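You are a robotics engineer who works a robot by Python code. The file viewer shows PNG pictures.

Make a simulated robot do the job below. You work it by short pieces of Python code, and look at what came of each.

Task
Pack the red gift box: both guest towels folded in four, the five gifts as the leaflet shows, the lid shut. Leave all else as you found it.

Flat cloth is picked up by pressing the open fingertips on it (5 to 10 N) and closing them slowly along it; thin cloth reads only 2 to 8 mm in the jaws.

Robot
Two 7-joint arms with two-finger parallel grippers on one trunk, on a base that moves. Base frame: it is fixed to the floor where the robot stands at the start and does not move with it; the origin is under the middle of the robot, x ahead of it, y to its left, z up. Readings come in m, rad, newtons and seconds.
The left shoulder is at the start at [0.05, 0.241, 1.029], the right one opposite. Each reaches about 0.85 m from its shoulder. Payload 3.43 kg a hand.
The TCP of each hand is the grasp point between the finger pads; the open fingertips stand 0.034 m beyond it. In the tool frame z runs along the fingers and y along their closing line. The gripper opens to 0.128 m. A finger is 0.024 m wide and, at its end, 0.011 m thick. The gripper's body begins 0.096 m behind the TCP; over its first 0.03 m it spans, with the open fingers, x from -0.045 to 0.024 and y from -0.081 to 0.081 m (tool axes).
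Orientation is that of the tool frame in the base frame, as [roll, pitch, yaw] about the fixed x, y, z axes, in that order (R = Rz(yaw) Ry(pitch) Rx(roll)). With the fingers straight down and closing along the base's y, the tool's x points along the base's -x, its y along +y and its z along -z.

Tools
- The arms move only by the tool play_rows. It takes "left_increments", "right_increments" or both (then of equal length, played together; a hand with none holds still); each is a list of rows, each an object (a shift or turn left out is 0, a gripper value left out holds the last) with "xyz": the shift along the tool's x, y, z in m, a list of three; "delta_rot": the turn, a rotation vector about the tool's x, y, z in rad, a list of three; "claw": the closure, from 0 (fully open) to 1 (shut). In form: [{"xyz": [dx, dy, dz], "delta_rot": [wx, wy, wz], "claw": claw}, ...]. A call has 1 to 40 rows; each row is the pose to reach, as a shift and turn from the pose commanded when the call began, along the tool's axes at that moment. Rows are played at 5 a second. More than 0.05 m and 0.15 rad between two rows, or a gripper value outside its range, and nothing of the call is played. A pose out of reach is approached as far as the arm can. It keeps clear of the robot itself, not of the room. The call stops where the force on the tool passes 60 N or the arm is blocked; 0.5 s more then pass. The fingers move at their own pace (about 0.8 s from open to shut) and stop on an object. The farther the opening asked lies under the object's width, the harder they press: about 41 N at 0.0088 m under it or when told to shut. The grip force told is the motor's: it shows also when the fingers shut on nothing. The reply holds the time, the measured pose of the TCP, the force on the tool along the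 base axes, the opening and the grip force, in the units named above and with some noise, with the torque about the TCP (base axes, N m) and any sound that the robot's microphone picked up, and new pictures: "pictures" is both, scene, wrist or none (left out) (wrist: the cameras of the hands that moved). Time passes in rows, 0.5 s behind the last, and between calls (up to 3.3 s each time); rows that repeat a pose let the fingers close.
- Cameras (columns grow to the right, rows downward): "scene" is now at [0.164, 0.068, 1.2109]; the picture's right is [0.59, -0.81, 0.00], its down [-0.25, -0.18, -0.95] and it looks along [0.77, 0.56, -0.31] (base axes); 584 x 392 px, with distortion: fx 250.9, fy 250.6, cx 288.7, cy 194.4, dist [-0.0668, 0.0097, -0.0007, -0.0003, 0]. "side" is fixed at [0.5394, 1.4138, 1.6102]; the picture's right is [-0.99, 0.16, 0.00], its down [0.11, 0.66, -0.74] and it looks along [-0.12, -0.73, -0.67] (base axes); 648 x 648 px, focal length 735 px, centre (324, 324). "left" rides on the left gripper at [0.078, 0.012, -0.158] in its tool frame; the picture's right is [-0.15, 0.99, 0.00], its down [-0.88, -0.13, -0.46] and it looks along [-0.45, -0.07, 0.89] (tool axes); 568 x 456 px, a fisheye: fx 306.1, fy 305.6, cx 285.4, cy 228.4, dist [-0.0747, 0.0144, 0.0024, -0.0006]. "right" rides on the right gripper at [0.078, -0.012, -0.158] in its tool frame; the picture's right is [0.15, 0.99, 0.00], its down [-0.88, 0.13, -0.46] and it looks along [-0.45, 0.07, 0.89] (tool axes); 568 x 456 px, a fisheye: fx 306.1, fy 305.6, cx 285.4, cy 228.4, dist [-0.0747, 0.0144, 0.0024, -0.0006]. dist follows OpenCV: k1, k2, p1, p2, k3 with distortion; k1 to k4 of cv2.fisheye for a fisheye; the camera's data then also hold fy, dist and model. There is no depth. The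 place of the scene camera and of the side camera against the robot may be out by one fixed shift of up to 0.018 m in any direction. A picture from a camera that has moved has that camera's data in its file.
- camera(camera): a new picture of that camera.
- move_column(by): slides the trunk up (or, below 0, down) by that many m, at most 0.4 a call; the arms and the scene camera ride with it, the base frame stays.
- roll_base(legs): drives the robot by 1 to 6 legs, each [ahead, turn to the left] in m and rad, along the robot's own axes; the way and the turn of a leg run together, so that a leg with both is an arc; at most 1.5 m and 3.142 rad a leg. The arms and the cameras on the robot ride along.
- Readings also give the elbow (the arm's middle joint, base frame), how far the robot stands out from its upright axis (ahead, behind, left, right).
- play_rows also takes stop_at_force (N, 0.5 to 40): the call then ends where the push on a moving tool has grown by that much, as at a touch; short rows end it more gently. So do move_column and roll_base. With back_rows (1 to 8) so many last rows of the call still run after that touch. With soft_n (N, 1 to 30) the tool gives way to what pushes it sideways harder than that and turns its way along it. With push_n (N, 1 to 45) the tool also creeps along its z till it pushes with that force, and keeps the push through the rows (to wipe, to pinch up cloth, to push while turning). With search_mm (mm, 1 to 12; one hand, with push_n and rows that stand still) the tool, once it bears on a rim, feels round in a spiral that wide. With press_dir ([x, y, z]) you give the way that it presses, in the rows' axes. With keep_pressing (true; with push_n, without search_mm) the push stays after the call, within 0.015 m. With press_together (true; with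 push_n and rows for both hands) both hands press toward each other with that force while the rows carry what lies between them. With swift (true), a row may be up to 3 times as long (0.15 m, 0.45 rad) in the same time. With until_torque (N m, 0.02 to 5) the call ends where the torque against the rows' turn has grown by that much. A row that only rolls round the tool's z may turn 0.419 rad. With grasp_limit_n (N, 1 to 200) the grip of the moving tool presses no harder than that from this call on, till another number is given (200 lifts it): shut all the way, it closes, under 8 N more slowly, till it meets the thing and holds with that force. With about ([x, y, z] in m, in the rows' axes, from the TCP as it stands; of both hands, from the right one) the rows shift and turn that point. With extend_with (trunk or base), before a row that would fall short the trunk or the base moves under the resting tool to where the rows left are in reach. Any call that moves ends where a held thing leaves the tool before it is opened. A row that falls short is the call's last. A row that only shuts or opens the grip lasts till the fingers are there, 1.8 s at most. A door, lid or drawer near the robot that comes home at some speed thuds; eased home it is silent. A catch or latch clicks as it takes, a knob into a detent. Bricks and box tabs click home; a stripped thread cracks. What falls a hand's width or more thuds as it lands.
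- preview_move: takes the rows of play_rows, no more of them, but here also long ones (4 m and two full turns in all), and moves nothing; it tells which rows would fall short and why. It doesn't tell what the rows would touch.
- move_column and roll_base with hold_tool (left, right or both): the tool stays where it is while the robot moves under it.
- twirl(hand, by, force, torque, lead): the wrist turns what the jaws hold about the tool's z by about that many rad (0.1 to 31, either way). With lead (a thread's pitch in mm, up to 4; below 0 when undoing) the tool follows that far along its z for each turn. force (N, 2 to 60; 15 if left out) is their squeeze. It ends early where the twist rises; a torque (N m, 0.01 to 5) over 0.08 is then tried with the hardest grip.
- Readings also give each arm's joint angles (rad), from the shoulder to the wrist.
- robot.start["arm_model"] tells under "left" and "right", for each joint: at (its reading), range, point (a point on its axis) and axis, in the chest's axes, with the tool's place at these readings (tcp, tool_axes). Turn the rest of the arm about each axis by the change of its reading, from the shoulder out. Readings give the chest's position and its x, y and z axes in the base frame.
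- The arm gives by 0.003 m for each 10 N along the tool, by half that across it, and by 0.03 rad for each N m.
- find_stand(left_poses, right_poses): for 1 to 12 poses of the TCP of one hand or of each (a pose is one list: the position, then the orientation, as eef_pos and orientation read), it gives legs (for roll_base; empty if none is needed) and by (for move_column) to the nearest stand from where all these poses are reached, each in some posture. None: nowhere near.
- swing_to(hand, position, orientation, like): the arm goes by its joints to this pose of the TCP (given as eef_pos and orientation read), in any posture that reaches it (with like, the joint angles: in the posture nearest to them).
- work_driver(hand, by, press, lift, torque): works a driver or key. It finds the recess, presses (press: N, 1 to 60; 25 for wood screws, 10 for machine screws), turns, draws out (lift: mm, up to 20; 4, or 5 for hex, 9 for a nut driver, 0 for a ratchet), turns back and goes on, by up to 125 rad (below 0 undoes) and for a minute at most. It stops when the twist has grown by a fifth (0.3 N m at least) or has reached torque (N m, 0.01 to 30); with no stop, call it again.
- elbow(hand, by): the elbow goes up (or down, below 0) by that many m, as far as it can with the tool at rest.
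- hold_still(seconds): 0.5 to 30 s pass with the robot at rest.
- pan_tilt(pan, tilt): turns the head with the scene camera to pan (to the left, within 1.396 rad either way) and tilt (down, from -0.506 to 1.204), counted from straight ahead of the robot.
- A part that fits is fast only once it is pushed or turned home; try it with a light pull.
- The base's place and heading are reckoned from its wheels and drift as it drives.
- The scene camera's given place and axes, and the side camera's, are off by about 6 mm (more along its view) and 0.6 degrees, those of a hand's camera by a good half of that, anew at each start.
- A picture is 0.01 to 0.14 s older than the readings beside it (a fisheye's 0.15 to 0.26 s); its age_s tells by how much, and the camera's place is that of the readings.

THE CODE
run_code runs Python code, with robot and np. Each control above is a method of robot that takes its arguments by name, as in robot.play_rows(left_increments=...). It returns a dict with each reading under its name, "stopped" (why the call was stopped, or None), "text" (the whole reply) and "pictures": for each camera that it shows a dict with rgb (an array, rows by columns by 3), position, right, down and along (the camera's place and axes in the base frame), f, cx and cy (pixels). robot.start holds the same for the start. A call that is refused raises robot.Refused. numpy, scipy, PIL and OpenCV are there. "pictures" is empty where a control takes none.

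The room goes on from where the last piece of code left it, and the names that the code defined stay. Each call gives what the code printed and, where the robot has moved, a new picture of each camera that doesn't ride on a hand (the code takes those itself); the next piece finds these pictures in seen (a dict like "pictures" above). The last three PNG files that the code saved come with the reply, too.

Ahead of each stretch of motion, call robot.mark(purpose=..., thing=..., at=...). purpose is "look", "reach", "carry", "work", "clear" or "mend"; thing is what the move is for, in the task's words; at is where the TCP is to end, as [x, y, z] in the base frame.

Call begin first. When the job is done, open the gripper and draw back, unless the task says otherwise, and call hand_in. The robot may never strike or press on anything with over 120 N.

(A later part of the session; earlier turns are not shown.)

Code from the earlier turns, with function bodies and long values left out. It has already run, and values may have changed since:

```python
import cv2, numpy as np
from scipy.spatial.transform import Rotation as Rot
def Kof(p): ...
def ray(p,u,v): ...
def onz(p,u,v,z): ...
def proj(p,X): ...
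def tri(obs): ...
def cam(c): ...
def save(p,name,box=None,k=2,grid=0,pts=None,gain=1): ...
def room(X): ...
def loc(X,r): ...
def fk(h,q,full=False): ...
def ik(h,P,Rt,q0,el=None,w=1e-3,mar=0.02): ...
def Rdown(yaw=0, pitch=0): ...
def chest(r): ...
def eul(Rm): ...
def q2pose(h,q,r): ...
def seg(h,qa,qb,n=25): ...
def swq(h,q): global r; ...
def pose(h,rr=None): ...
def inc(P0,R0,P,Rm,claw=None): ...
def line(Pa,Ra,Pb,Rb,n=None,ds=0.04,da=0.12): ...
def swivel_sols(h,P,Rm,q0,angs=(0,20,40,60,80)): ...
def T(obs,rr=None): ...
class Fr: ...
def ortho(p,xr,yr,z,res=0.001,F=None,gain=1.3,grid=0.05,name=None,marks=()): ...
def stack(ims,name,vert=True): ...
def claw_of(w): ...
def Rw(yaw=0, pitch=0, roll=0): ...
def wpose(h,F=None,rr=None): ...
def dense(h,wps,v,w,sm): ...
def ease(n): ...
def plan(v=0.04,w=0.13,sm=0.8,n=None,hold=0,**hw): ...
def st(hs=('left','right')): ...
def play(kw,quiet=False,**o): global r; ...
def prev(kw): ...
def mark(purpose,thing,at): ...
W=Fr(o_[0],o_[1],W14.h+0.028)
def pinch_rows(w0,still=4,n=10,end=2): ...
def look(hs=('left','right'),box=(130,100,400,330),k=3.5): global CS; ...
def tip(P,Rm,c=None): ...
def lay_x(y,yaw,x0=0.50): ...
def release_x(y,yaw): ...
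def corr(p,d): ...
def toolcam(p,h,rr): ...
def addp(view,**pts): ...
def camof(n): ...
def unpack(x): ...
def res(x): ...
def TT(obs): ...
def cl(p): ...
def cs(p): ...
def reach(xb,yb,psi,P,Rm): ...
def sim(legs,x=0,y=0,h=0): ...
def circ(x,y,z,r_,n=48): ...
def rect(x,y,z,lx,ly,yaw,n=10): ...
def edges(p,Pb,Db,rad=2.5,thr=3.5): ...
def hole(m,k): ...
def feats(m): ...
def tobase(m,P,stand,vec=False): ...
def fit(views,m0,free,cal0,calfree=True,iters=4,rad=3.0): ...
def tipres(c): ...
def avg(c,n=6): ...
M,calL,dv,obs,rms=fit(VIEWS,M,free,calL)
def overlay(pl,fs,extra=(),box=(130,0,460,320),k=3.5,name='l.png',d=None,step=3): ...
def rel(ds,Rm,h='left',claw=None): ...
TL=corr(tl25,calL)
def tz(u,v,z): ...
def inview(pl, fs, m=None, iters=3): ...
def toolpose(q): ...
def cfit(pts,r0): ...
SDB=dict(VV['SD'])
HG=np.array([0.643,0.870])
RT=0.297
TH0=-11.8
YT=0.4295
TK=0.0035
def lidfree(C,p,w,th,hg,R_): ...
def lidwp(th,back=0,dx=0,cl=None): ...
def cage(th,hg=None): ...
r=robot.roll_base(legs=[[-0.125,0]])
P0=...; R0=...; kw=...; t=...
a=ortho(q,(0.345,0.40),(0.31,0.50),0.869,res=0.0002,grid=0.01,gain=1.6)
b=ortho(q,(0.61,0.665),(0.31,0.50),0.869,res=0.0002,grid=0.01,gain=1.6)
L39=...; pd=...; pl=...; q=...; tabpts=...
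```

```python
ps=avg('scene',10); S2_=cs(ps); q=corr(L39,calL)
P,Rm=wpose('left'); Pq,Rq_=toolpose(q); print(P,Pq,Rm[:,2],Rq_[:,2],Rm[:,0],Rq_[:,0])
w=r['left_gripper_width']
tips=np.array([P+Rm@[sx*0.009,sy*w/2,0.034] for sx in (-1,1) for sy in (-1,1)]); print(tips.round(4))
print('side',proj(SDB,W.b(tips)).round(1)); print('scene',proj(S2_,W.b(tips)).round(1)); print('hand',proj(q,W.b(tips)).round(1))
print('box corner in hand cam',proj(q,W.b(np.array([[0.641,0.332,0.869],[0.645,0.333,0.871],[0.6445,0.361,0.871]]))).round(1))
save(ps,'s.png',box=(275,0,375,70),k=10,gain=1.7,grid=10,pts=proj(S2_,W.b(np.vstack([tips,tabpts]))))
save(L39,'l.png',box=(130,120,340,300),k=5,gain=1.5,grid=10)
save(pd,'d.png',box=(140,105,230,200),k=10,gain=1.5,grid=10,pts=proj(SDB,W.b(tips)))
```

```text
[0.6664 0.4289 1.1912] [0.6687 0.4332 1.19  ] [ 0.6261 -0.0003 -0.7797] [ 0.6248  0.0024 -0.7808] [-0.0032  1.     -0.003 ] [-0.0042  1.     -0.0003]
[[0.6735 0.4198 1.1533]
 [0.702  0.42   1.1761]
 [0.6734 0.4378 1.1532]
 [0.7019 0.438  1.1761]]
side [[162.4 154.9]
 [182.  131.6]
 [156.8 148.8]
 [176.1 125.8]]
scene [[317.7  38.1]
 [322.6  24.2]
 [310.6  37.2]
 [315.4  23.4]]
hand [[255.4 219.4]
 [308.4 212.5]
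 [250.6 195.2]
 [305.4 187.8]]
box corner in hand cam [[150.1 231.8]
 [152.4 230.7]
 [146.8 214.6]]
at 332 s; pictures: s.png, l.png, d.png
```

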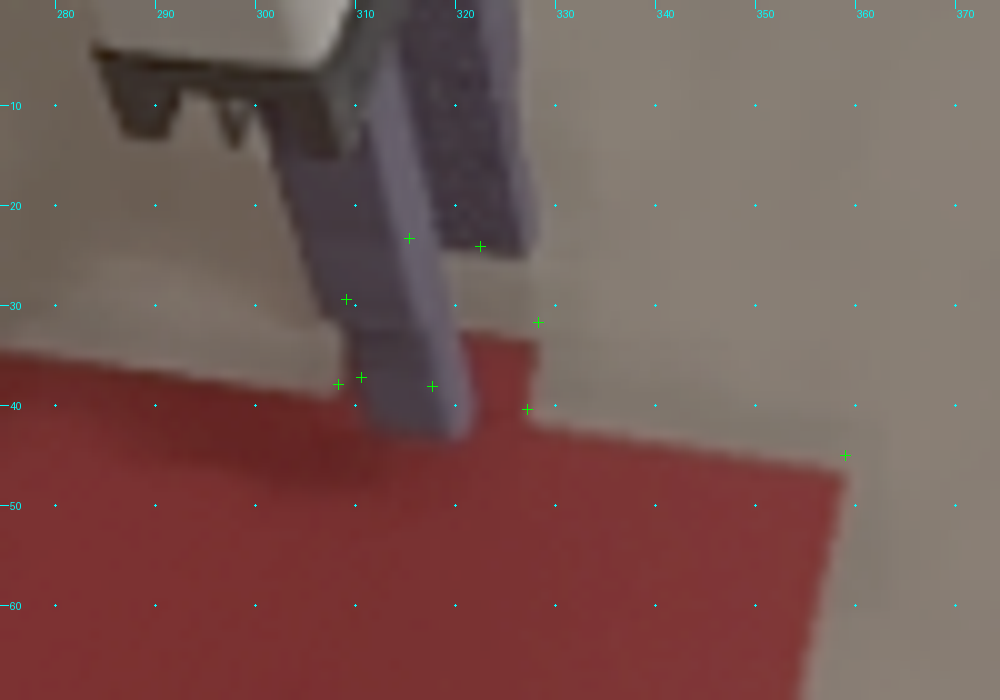

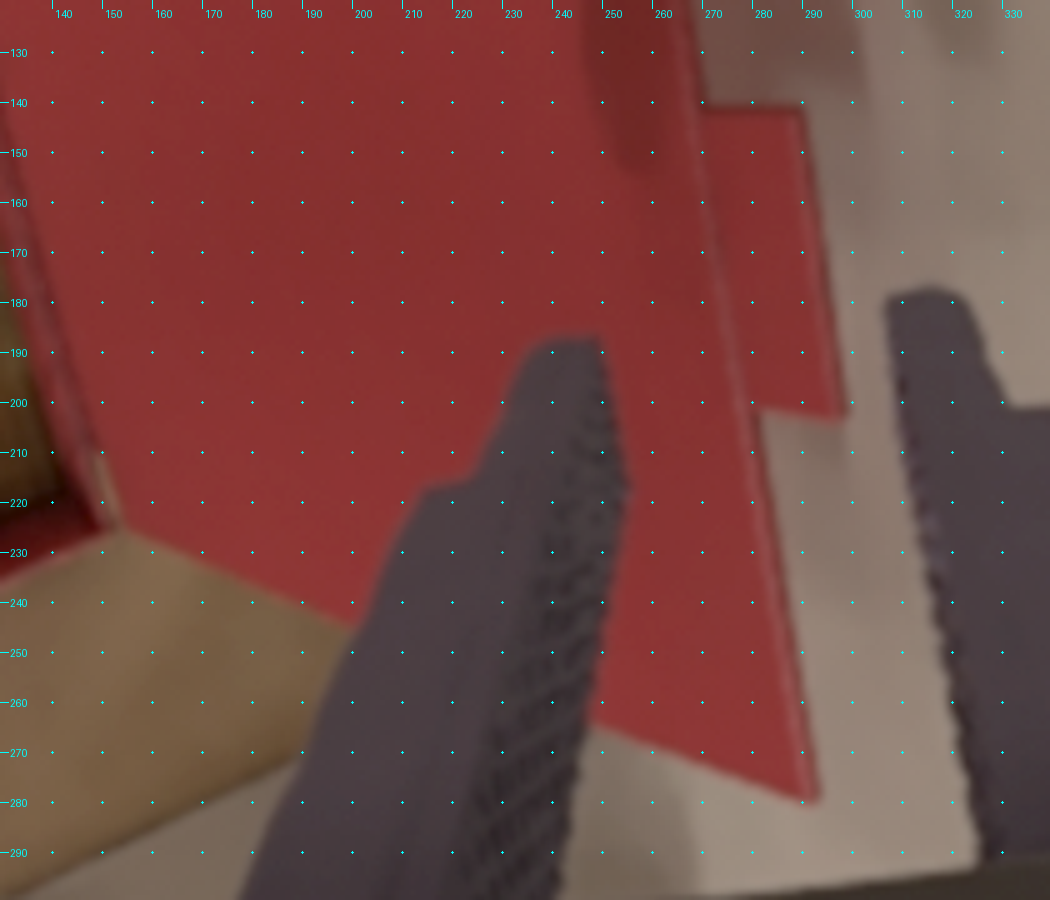

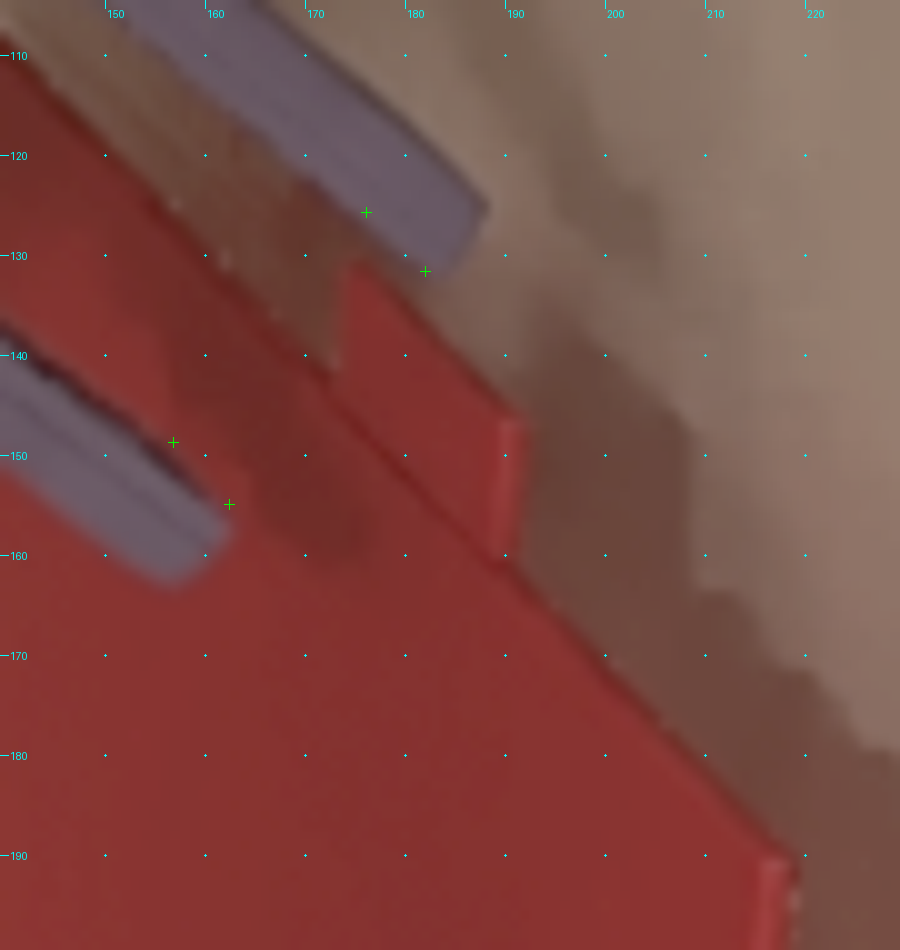

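```python
out={}
for n,a,b,c in [('tab TL in',(287.3,141.3),(173.6,130),None),('tab TR in',(296.3,203.8),(189.3,146.5),(328.3,33.7)),('tab TR out',(299.3,203),(192.3,146),None),('tab BR',(279.5,201.2),(188,161),(327.3,42)),('lid TR',(290.5,280),(215.8,190.3),(359.3,46.7)),('upper tip R',(309.8,210),(183.6,133.3),(327,25.3)),('lower tip R',(255.7,217),(163.3,156.6),(322,40)),('lid BR',(154,225),(197,373.5),None)]:
    out[n]=TT([(q,*a),(SDB,*b)])[0]
    print(n,TT([(q,*a),(SDB,*b)]), TT([(S2_,*c),(SDB,*b)]) if c else '')
f=Rm[:,2]; cdir=Rm[:,1]
mid=(out['upper tip R']+out['lower tip R'])/2
for n in ['tab TL in','tab TR in','tab TR out','tab BR']:
    v=out[n]-mid; print(n,'along f %.4f  c %.4f  y %.4f'%(v@f,v@cdir,v[1]))
C,p,f2,c2=cage(TH0); Tm=HG+RT*np.array([-np.sin(np.radians(TH0)),np.cos(np.radians(TH0))]); Cn=(P+0.034*f)[[0,2]]
print('model T in',Tm,'along f %.4f c %.4f'%((Tm-Cn)@f2,(Tm-Cn)@c2),'final',(Tm-C)@f2,(Tm-C)@c2)
```

```text
tab TL in (array([0.7077, 0.467 , 1.1565]), [[0.2, -0.0], [-0.1, 0.1]]) 
tab TR in (array([0.7085, 0.4191, 1.1555]), [[-0.4, 0.1], [0.1, -0.2]]) (array([0.7036, 0.4058, 1.1595]), [[-0.4, -1.2], [0.4, 2.4]])
tab TR out (array([0.7119, 0.4185, 1.1552]), [[0.0, -0.0], [-0.0, 0.0]]) 
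tab BR (array([0.7049, 0.4183, 1.138 ]), [[-1.6, 0.3], [0.7, -0.7]]) (array([0.6993, 0.4051, 1.142 ]), [[-0.3, -1.1], [0.4, 2.1]])
lid TR (array([0.7057, 0.3406, 1.1359]), [[-0.7, 0.1], [0.4, -0.4]]) (array([0.6995, 0.3262, 1.1417]), [[-0.3, -1.1], [0.3, 2.2]])
upper tip R (array([0.7043, 0.4203, 1.1739]), [[-1.1, 0.2], [0.4, -0.5]]) (array([0.6999, 0.409 , 1.1771]), [[-0.3, -0.9], [0.3, 1.7]])
lower tip R (array([0.6749, 0.4204, 1.1508]), [[-0.8, 0.2], [0.3, -0.3]]) (array([0.671 , 0.4093, 1.1537]), [[-0.4, -1.2], [0.4, 2.3]])
lid BR (array([0.6494, 0.3388, 0.865 ]), [[-1.2, 0.3], [1.3, -0.6]]) 
tab TL in along f 0.0159  c 0.0107  y 0.0467
tab TR in along f 0.0172  c 0.0104  y -0.0013
tab TR out along f 0.0195  c 0.0129  y -0.0019
tab BR along f 0.0286  c -0.0033  y -0.0020
model T in [0.7037 1.1607] along f 0.0132 c 0.0100 final -0.01784246822971369 0.009000128674387462
at 332 s; pictures: none, as the robot has not moved
```

```python
RT=0.2955; TH0=-12.1; YT=0.4415
mark('reach',"lid's tab",lidwp(TH0)[0])
kw=plan(v=0.012,sm=0.5,left=[lidwp(TH0,0.018),lidwp(TH0,0)])
t=prev(kw)
if 'every' in t:
    play(kw,stop_at_force=3); print(lidwp(TH0)[0])
    pl=avg('left',5); save(pl,'l.png',box=(170,110,380,290),k=4.5,gain=1.5,grid=10)
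    pd=avg('side',8); save(pd,'d.png',box=(130,95,230,200),k=9,gain=1.5,grid=10)
```

```text
5 rows: every row is in reach
t 333.5 stopped None {"left joints allow a turn about the tool's z of": [1.571, -4.363]}
  left P [0.6884 0.4428 1.1649] yaw -1.562 z [ 0.633 -0.    -0.774] w 0.0365 gf 0.0 F [ 0.7 -0.2  0.5] q [ 1.67  0.26 -1.12  0.49  1.05 -1.21 -1.36] el [0.25 0.48 1.26]
[0.6877 0.4415 1.1657]
at 334 s; pictures: scene, side, l.png, d.png
```

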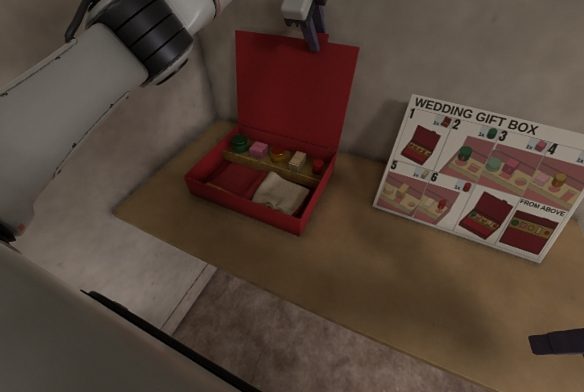

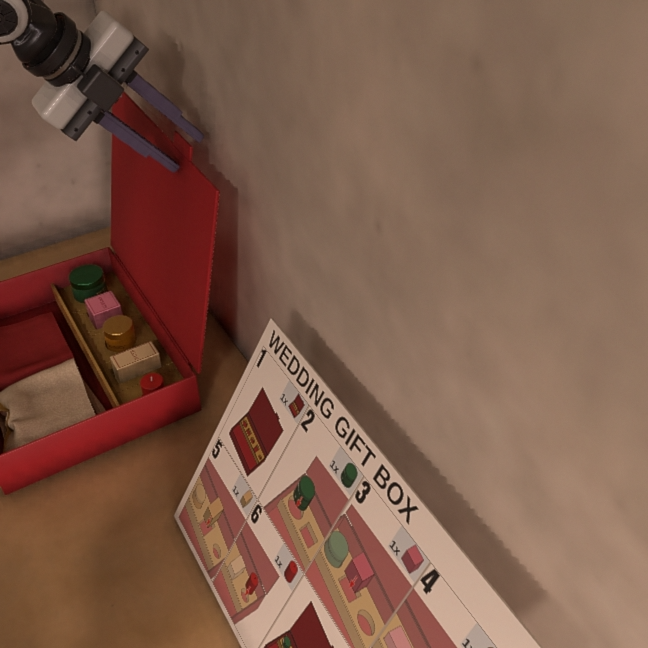

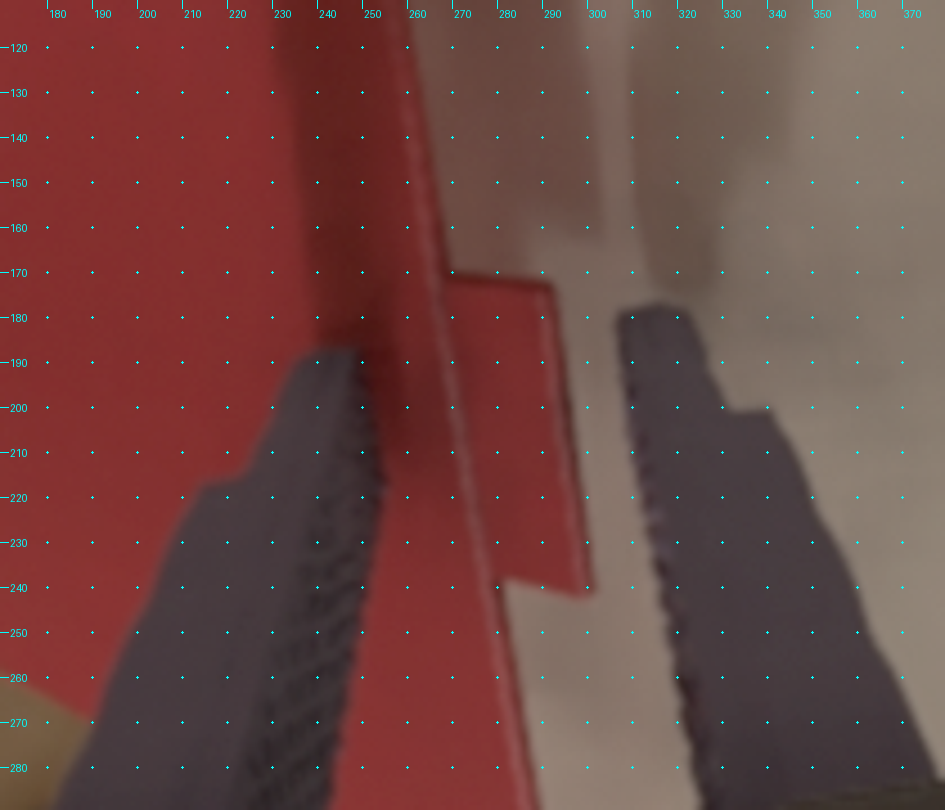

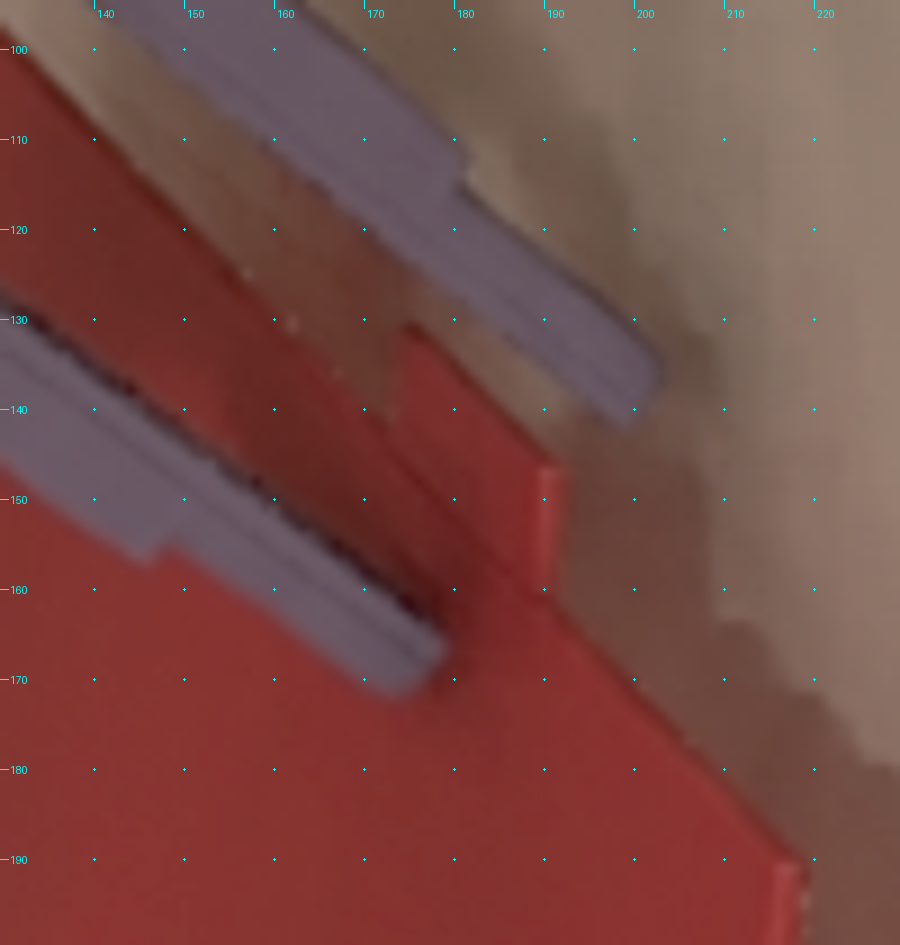

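```python
ths=[-11,-9,-6.5,-3.5,0,3.5,7.5,12,17,22.5,28,33.5,39,44.5,50,55.5,60.5,65,68.5,71,72]
Pm,Rm=wpose('left'); Pn_,Rn_,_=lidwp(TH0); P0=(Pm+Pn_)/2; R0=Rn_
rows=[inc(P0,R0,*lidwp(t)[:2],claw_of(0.029) if t>=-6.5 else None) for t in ths]
mark('work','lid',lidwp(90)[0])
kw=dict(left_increments=rows); t=prev(kw)
if 'every' in t:
    play(kw); print(lidwp(72)[0]); print([l for l in r['text'].split('\n') if 'sound' in l.lower() or 'heard' in l.lower()])
    pl=avg('left',5); L40=pl; save(pl,'l.png',box=(150,80,420,300),k=4,gain=1.5,grid=10)
    ps=avg('scene',6); save(ps,'s.png',box=(150,80,370,280),k=4.5,gain=1.7)
```

```text
21 rows: every row is in reach
t 338.6 stopped None {"left joints allow a turn about the tool's z of": [2.793, -4.712]}
  left P [0.3595 0.4406 0.979 ] yaw -1.561 z [ 0.638  0.003 -0.77 ] w 0.0288 gf 0.3 F [-0.   0.4 -0.1] q [ 1.08  1.23 -1.28  2.38  0.69 -1.28 -0.35] el [0.06 0.7  1.17]
[0.3571 0.4415 0.9788]
[]
at 339 s; pictures: scene, side, l.png, s.png
```

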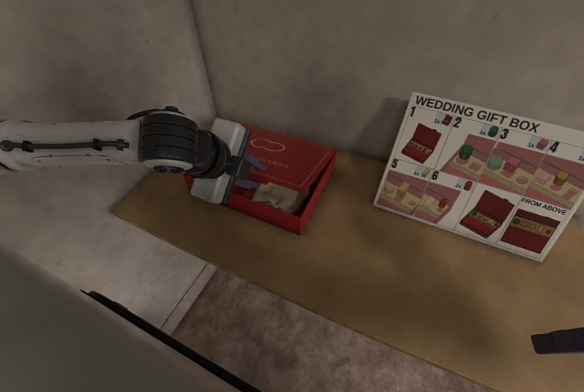

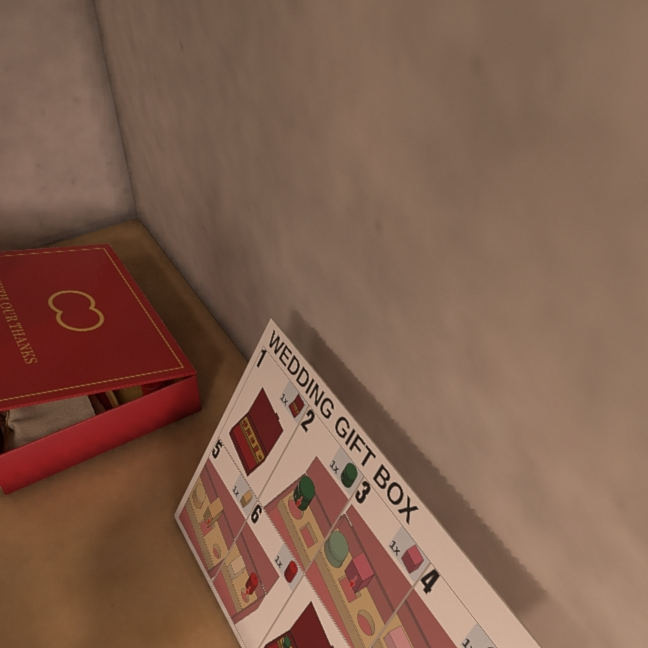

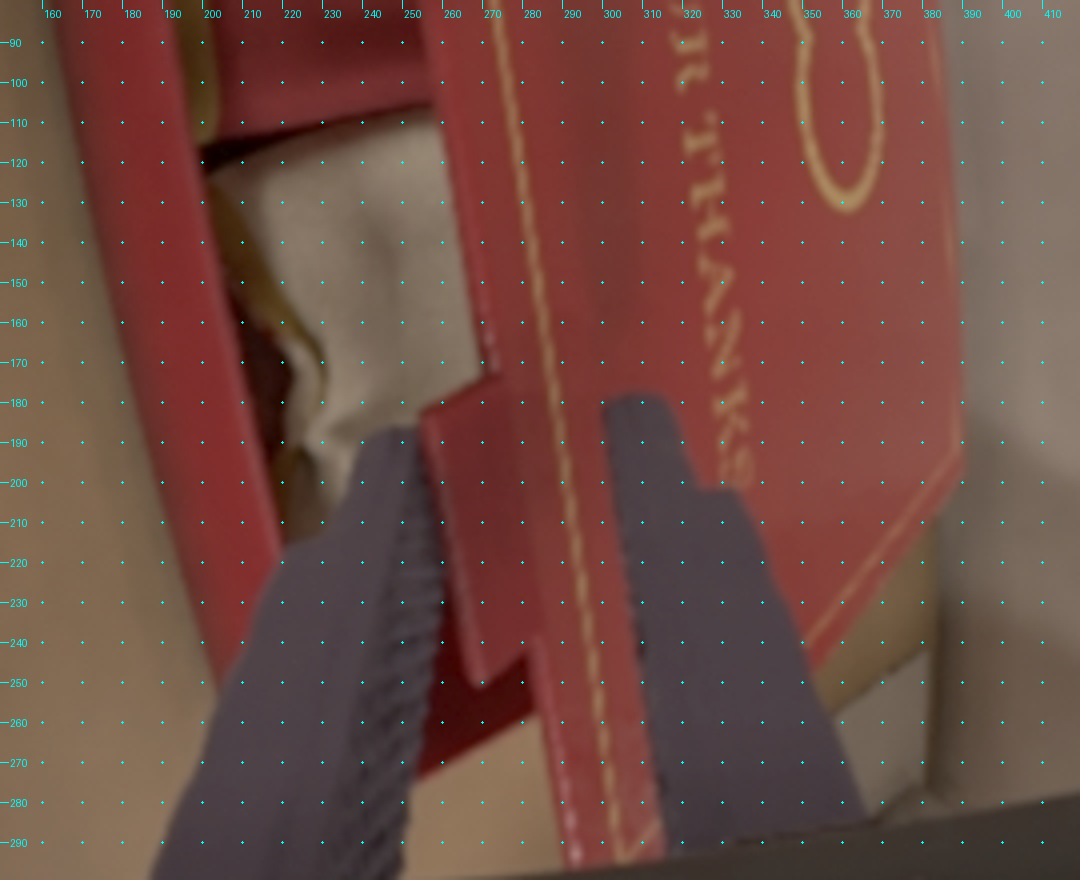

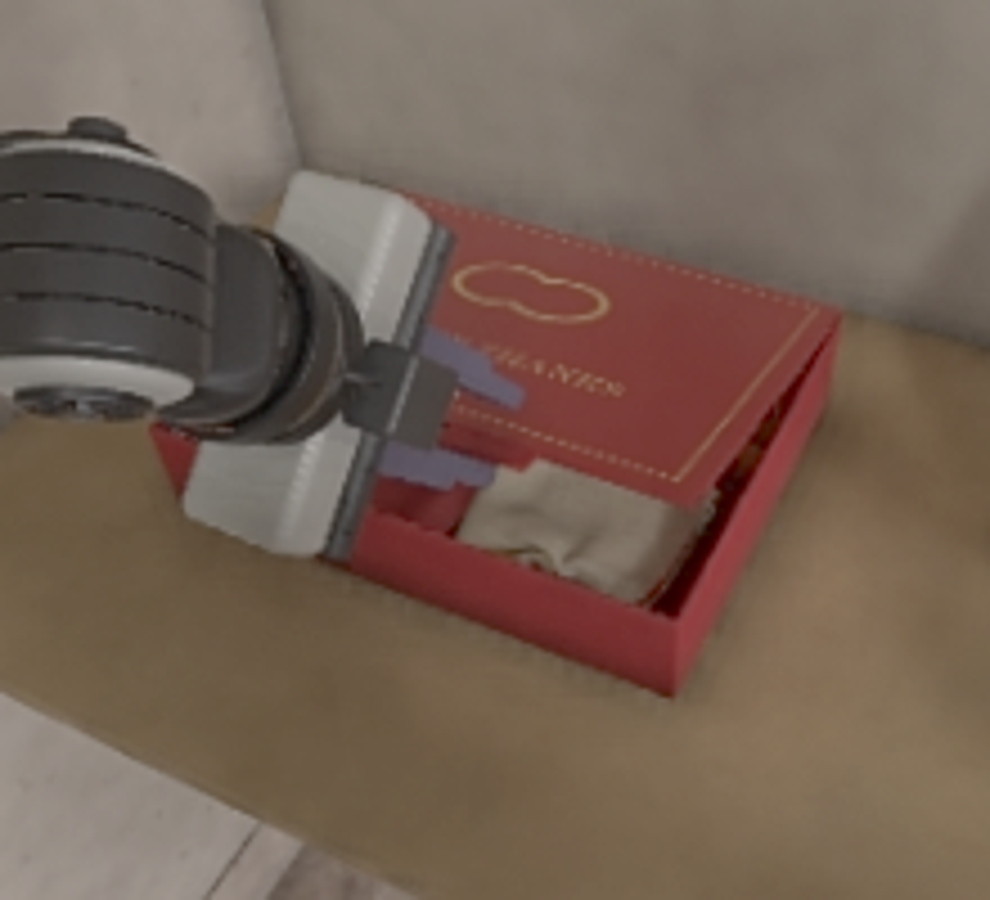

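```python
for u,v in [(254.5,183),(268,251)]:
    d=ray(TL,u,v); o=np.array(TL['position']); print((o+d*(-0.0144-o[1])/d[1]).round(4), tz(u,v,0.022).round(4))
print([cage(t)[0].round(4) for t in (72,85,90)])
Pm,Rm=wpose('left'); Pn_,Rn_,_=lidwp(72); P0=(Pm+Pn_)/2; R0=Rn_
kw=dict(left_increments=[inc(P0,R0,*lidwp(t)[:2],None) for t in [73.5,76.5,79.5,82,84,85]]); t=prev(kw)
if 'every' in t:
    play(kw)
    Pm,Rm=wpose('left'); Pn_,Rn_,_=lidwp(85); P0=(Pm+Pn_)/2; R0=Rn_
    wps=[lidwp(t)[:2] for t in [85.8,86.6,87.4,88.2,88.8,89.4,90]]; Pe,Re=wps[-1]
    wps+=[(Pe-[0,0,z],Re) for z in (0.002,0.004,0.006,0.008)]
    kw=dict(left_increments=[inc(P0,R0,*w_,None) for w_ in wps])
    play(kw,stop_at_force=3); print(r['text'][:600]); P,Rm=wpose('left'); print('tips',P+0.034*Rm[:,2],'upper corner',P+Rm@[0,0.0144,0.034])
    pl=avg('left',5); L41=pl; save(pl,'l.png',box=(150,80,420,300),k=4,gain=1.5,grid=10)
    ps=avg('scene',6); save(ps,'s.png',box=(150,80,370,280),k=4.5,gain=1.7)
```

```text
[ 0.0144 -0.0144  0.0264] [ 0.0158 -0.0138  0.022 ]
[-0.0379 -0.0144  0.029 ] [-0.0338 -0.0134  0.022 ]
[array([0.3787, 0.9525]), array([0.3663, 0.8903]), array([0.3654, 0.8658])]
6 rows: every row is in reach
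t 340.1 stopped None {"left joints allow a turn about the tool's z of": [3.316, -4.538]}
  left P [0.3434 0.4411 0.9137] yaw -1.563 z [ 0.698 -0.001 -0.716] w 0.0289 gf 0.1 F [-0.5 -0.2 -1.3] q [ 0.86  1.24 -1.39  2.37  0.29 -1.15 -0.17] el [0.04 0.71 1.14]
t 342.4 stopped stopped in row 9 (left hand): the force on the tool changed by as much as was asked; the commanded pose now lies on the row's line, as far along as the tool got {"left joints allow a turn about the tool's z of": [3.316, -4.712], 'heard': 'click', 'stopped in row 9 (left hand)': "the force on the tool changed by as much as was asked; the commanded pose now lies on the row's line, as far along as the tool got"}
  left P [0.3428 0.4404 0.8911] yaw -1.562 z [ 0.724  0.006 -0.69 ] w 0.0288 gf 0.6 F [-0.1 -0.4  0.7] q [ 0.79  1.21 -1.42  2.33  0.13 -1.12 -0.11] el [0.04 0.7  1.13]
time_s: 342.4
left_eef_pos: [0.7764, 0.697, 0.8911]
left_orientation: [2.332, 0.001, -1.134]
left_ft_force: [-0.1, 0.4, 0.7]
left_wrist_torque: [-0.02, 0.02, 0.02]
left_gripper_width: 0.0288
left_gripper_force: 0.6
left_joint angles: [0.787, 1.213, -1.419, 2.332, 0.133, -1.124, -0.108]
left_elbow: [1.1577, 0.5877, 1.1329]
right_eef_pos: [0.6156, 1.2433, 0.9797]
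right_orientation: [-3.095, 0.145, 0.732]
right_ft_force: [0.1, -0.1, 0.2]
right_wrist_torque: [0.01, -0.02, -0.01]
right_gripper_width: 0.0602
right_gripper_force: 0.1
right_joint angles: [1.222, 1.33, -1.223, 2.328, 1.391, -1.55, 0.68
tips [0.3674 0.4406 0.8676] upper corner [0.3774 0.4407 0.8781]
at 342 s; pictures: scene, side, l.png, s.png
```

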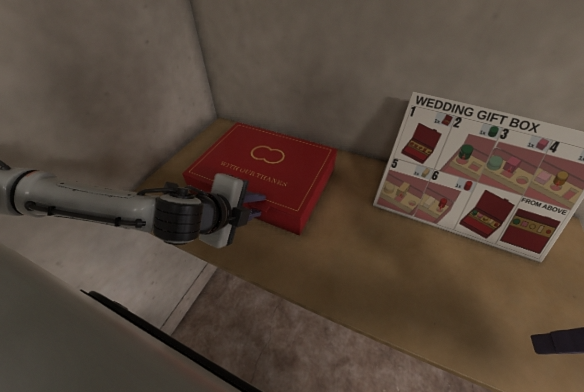

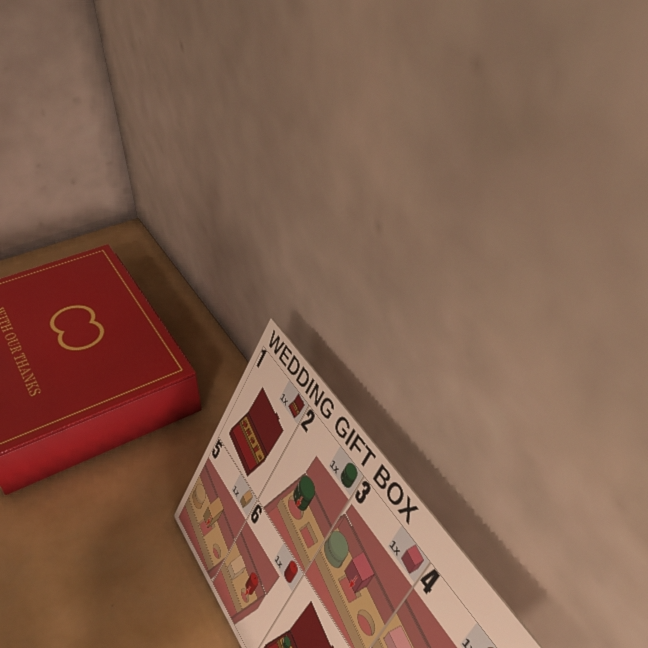

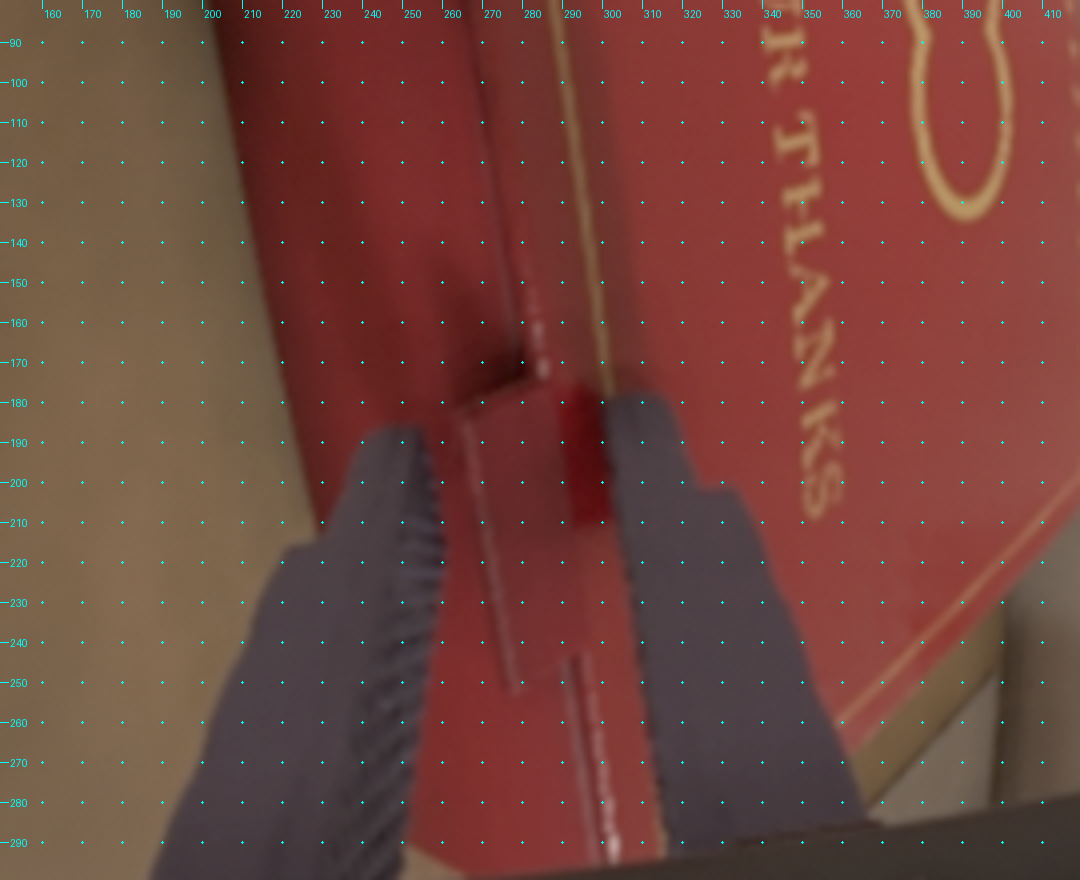

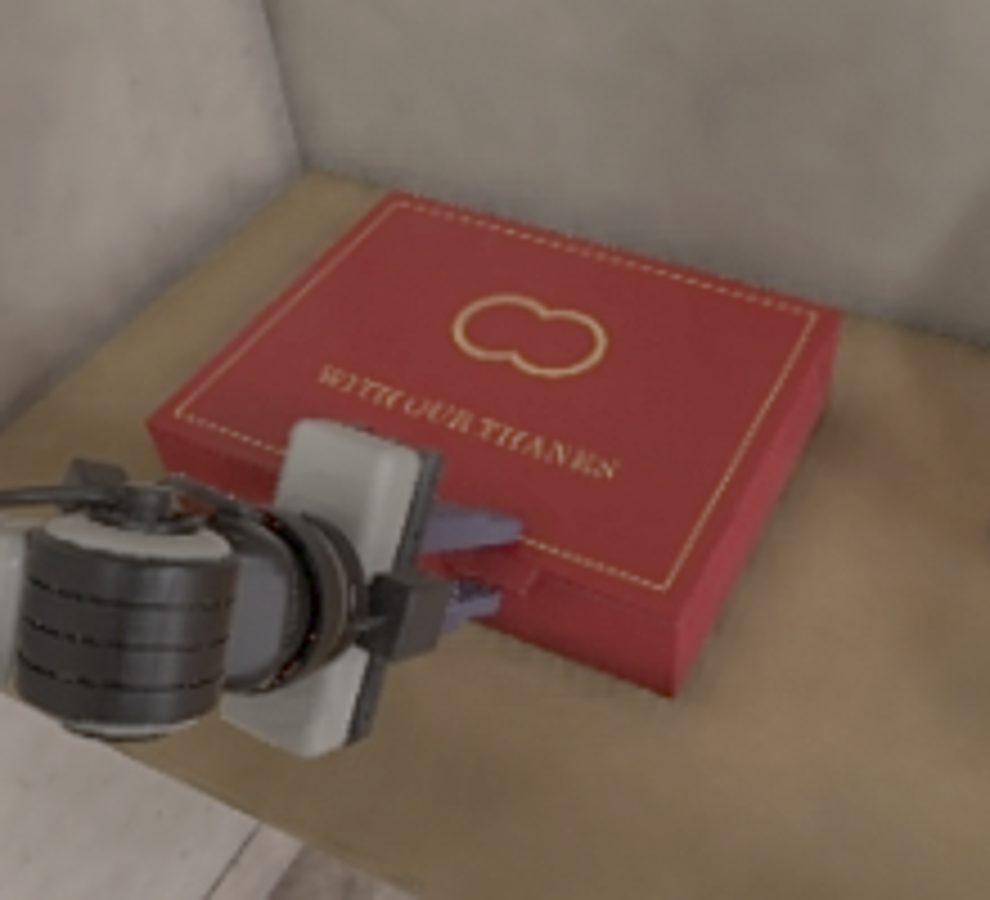

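```python
P,Rm=wpose('left'); f=Rm[:,2]
Pe=np.array([0.262,0.30,0.985])
mark('clear','lid',Pe)
kw=plan(v=0.028,sm=0.6,left=[(P-0.004*f,Rm,claw_of(0.05)),(P-0.032*f,Rm,None),(np.array([0.29,0.39,0.955]),Rw(-np.pi/2,0.52),claw_of(0.09)),(Pe,Rw(-np.pi/2,0.3),None)])
for row in kw['left_increments']:
    Rr=Rm@Rot.from_rotvec(row['delta_rot']).as_matrix(); w_=0.128*(1-row.get('claw',claw_of(0.029)))
    print((P+Rm@row['xyz']+Rr@[0,-0.0144,0.034]).round(4),(P+Rm@row['xyz']+Rr@[0,0.0144,0.034]).round(4),round(w_,3))
t=prev(kw)
if 'every' in t:
    play(kw); print([l for l in r['text'].split('\n') if 'heard' in l.lower()])
    pl=avg('left',5); save(pl,'l.png',k=2,gain=1.3)
    ps=avg('scene',6); save(ps,'s.png',k=2,gain=1.5)
    pd=avg('side',8); save(pd,'d.png',box=(0,330,230,510),k=5,gain=1.6)
```

```text
[0.3503 0.4404 0.864 ] [0.3702 0.4406 0.8849] 0.05
[0.3366 0.4381 0.8772] [0.3567 0.4383 0.8978] 0.05
[0.322  0.4246 0.8912] [0.3436 0.4247 0.9101] 0.09
[0.3082 0.4073 0.9046] [0.3317 0.4073 0.9213] 0.09
[0.2952 0.3891 0.9172] [0.3201 0.3891 0.9317] 0.09
[0.2854 0.3675 0.9257] [0.3111 0.3675 0.9386] 0.09
[0.2763 0.345  0.9331] [0.3027 0.345  0.9446] 0.09
[0.2673 0.3225 0.9406] [0.2943 0.3225 0.9506] 0.09
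[0.261  0.3067 0.946 ] [0.2884 0.3067 0.9549] 0.09
[0.2583 0.3    0.9483] [0.2858 0.3    0.9568] 0.09
10 rows: every row is in reach
t 344.8 stopped None {"left joints allow a turn about the tool's z of": [3.142, -3.142]}
  left P [0.2608 0.3018 0.9858] yaw -1.571 z [ 0.295 -0.007 -0.955] w 0.0899 gf 0.1 F [-0.5 -0.6  0.2] q [ 1.26  0.68 -1.29  2.38  1.15 -1.8  -0.  ] el [0.19 0.6  1.14]
[]
at 345 s; pictures: scene, side, l.png, s.png, d.png
```

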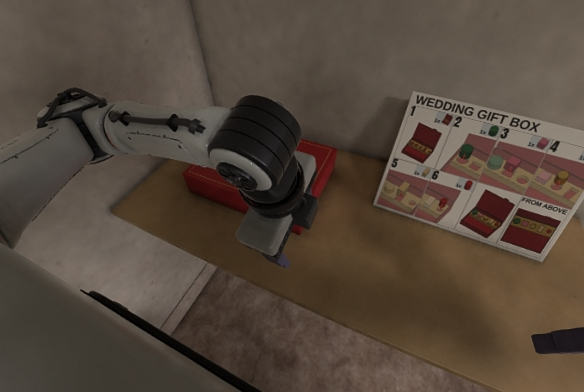

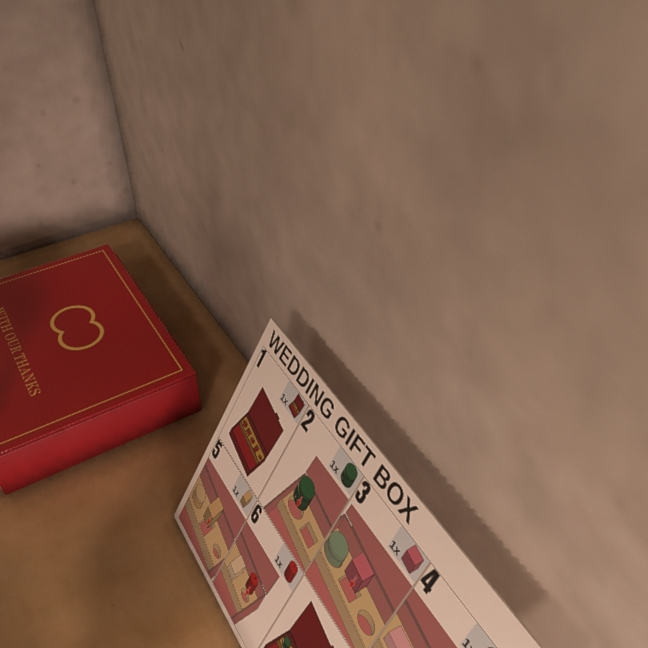

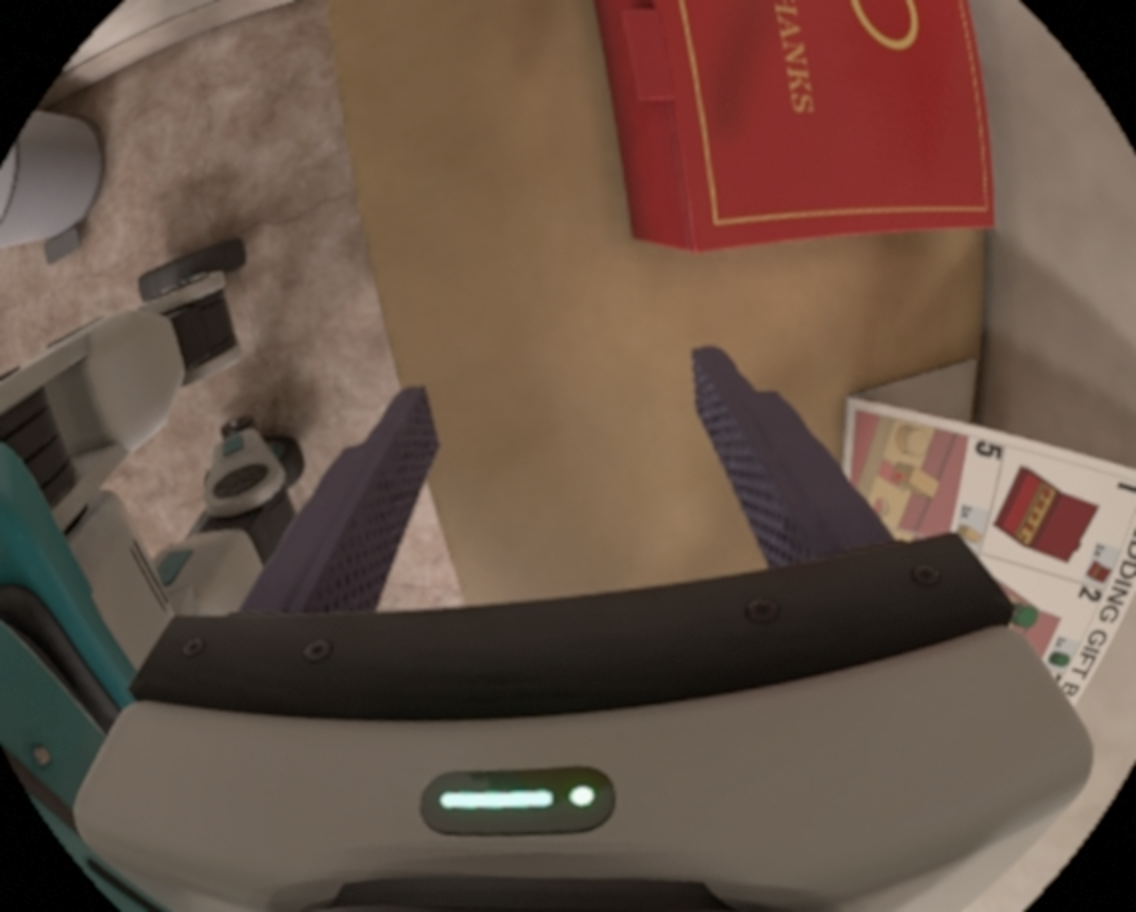

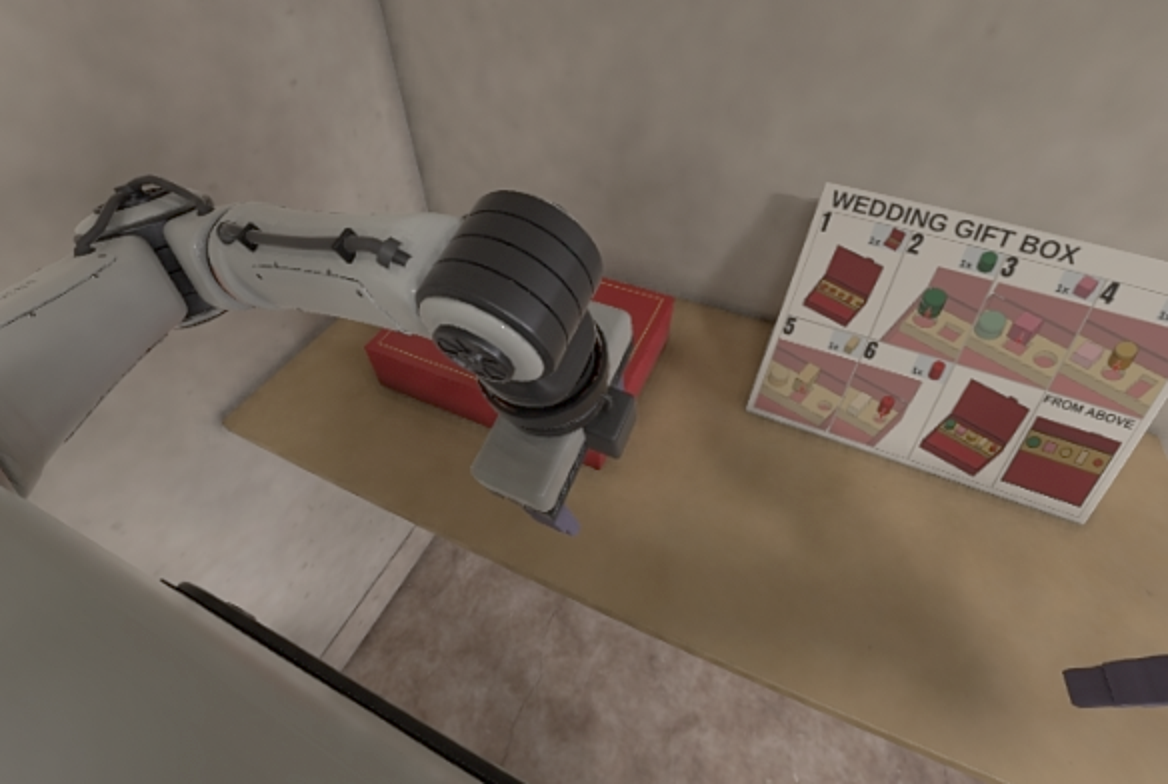

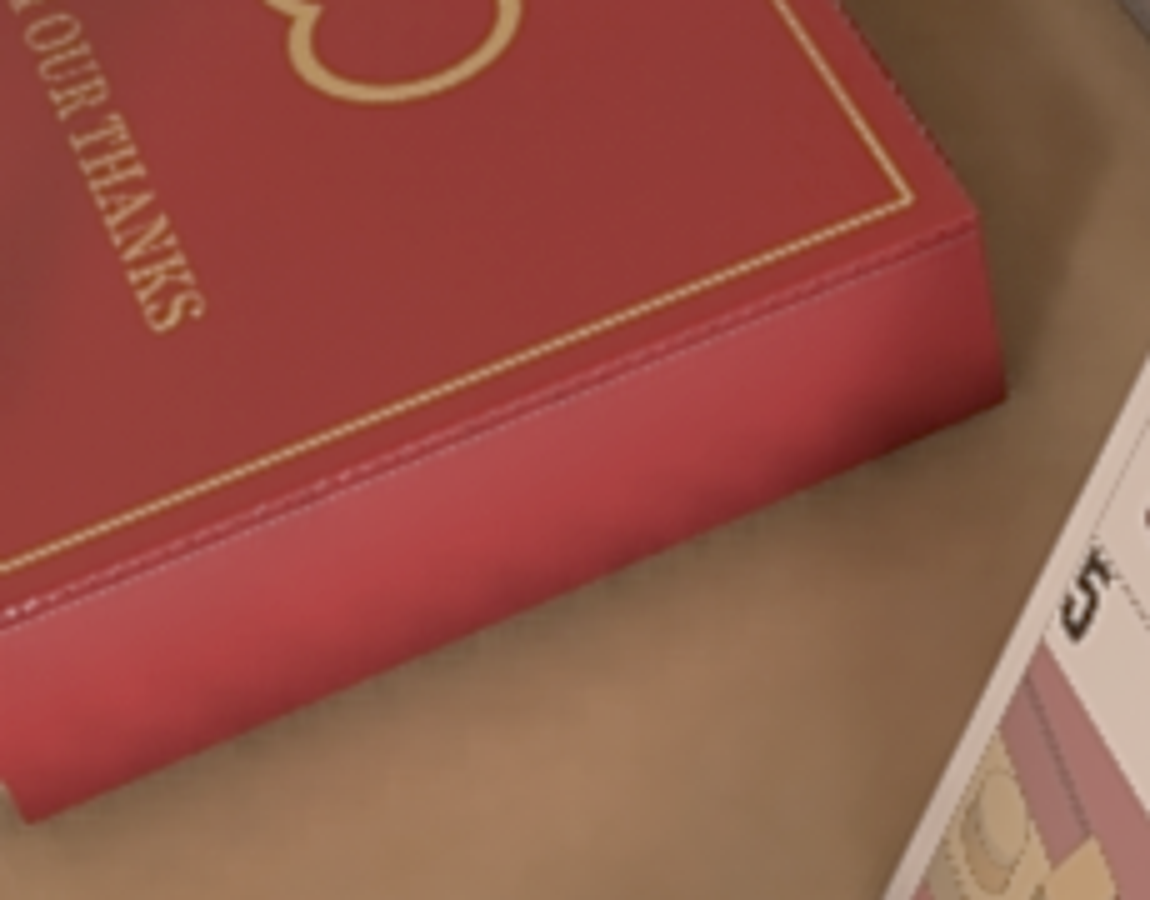

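Request:
hand_in()

```text
Handed in.
```

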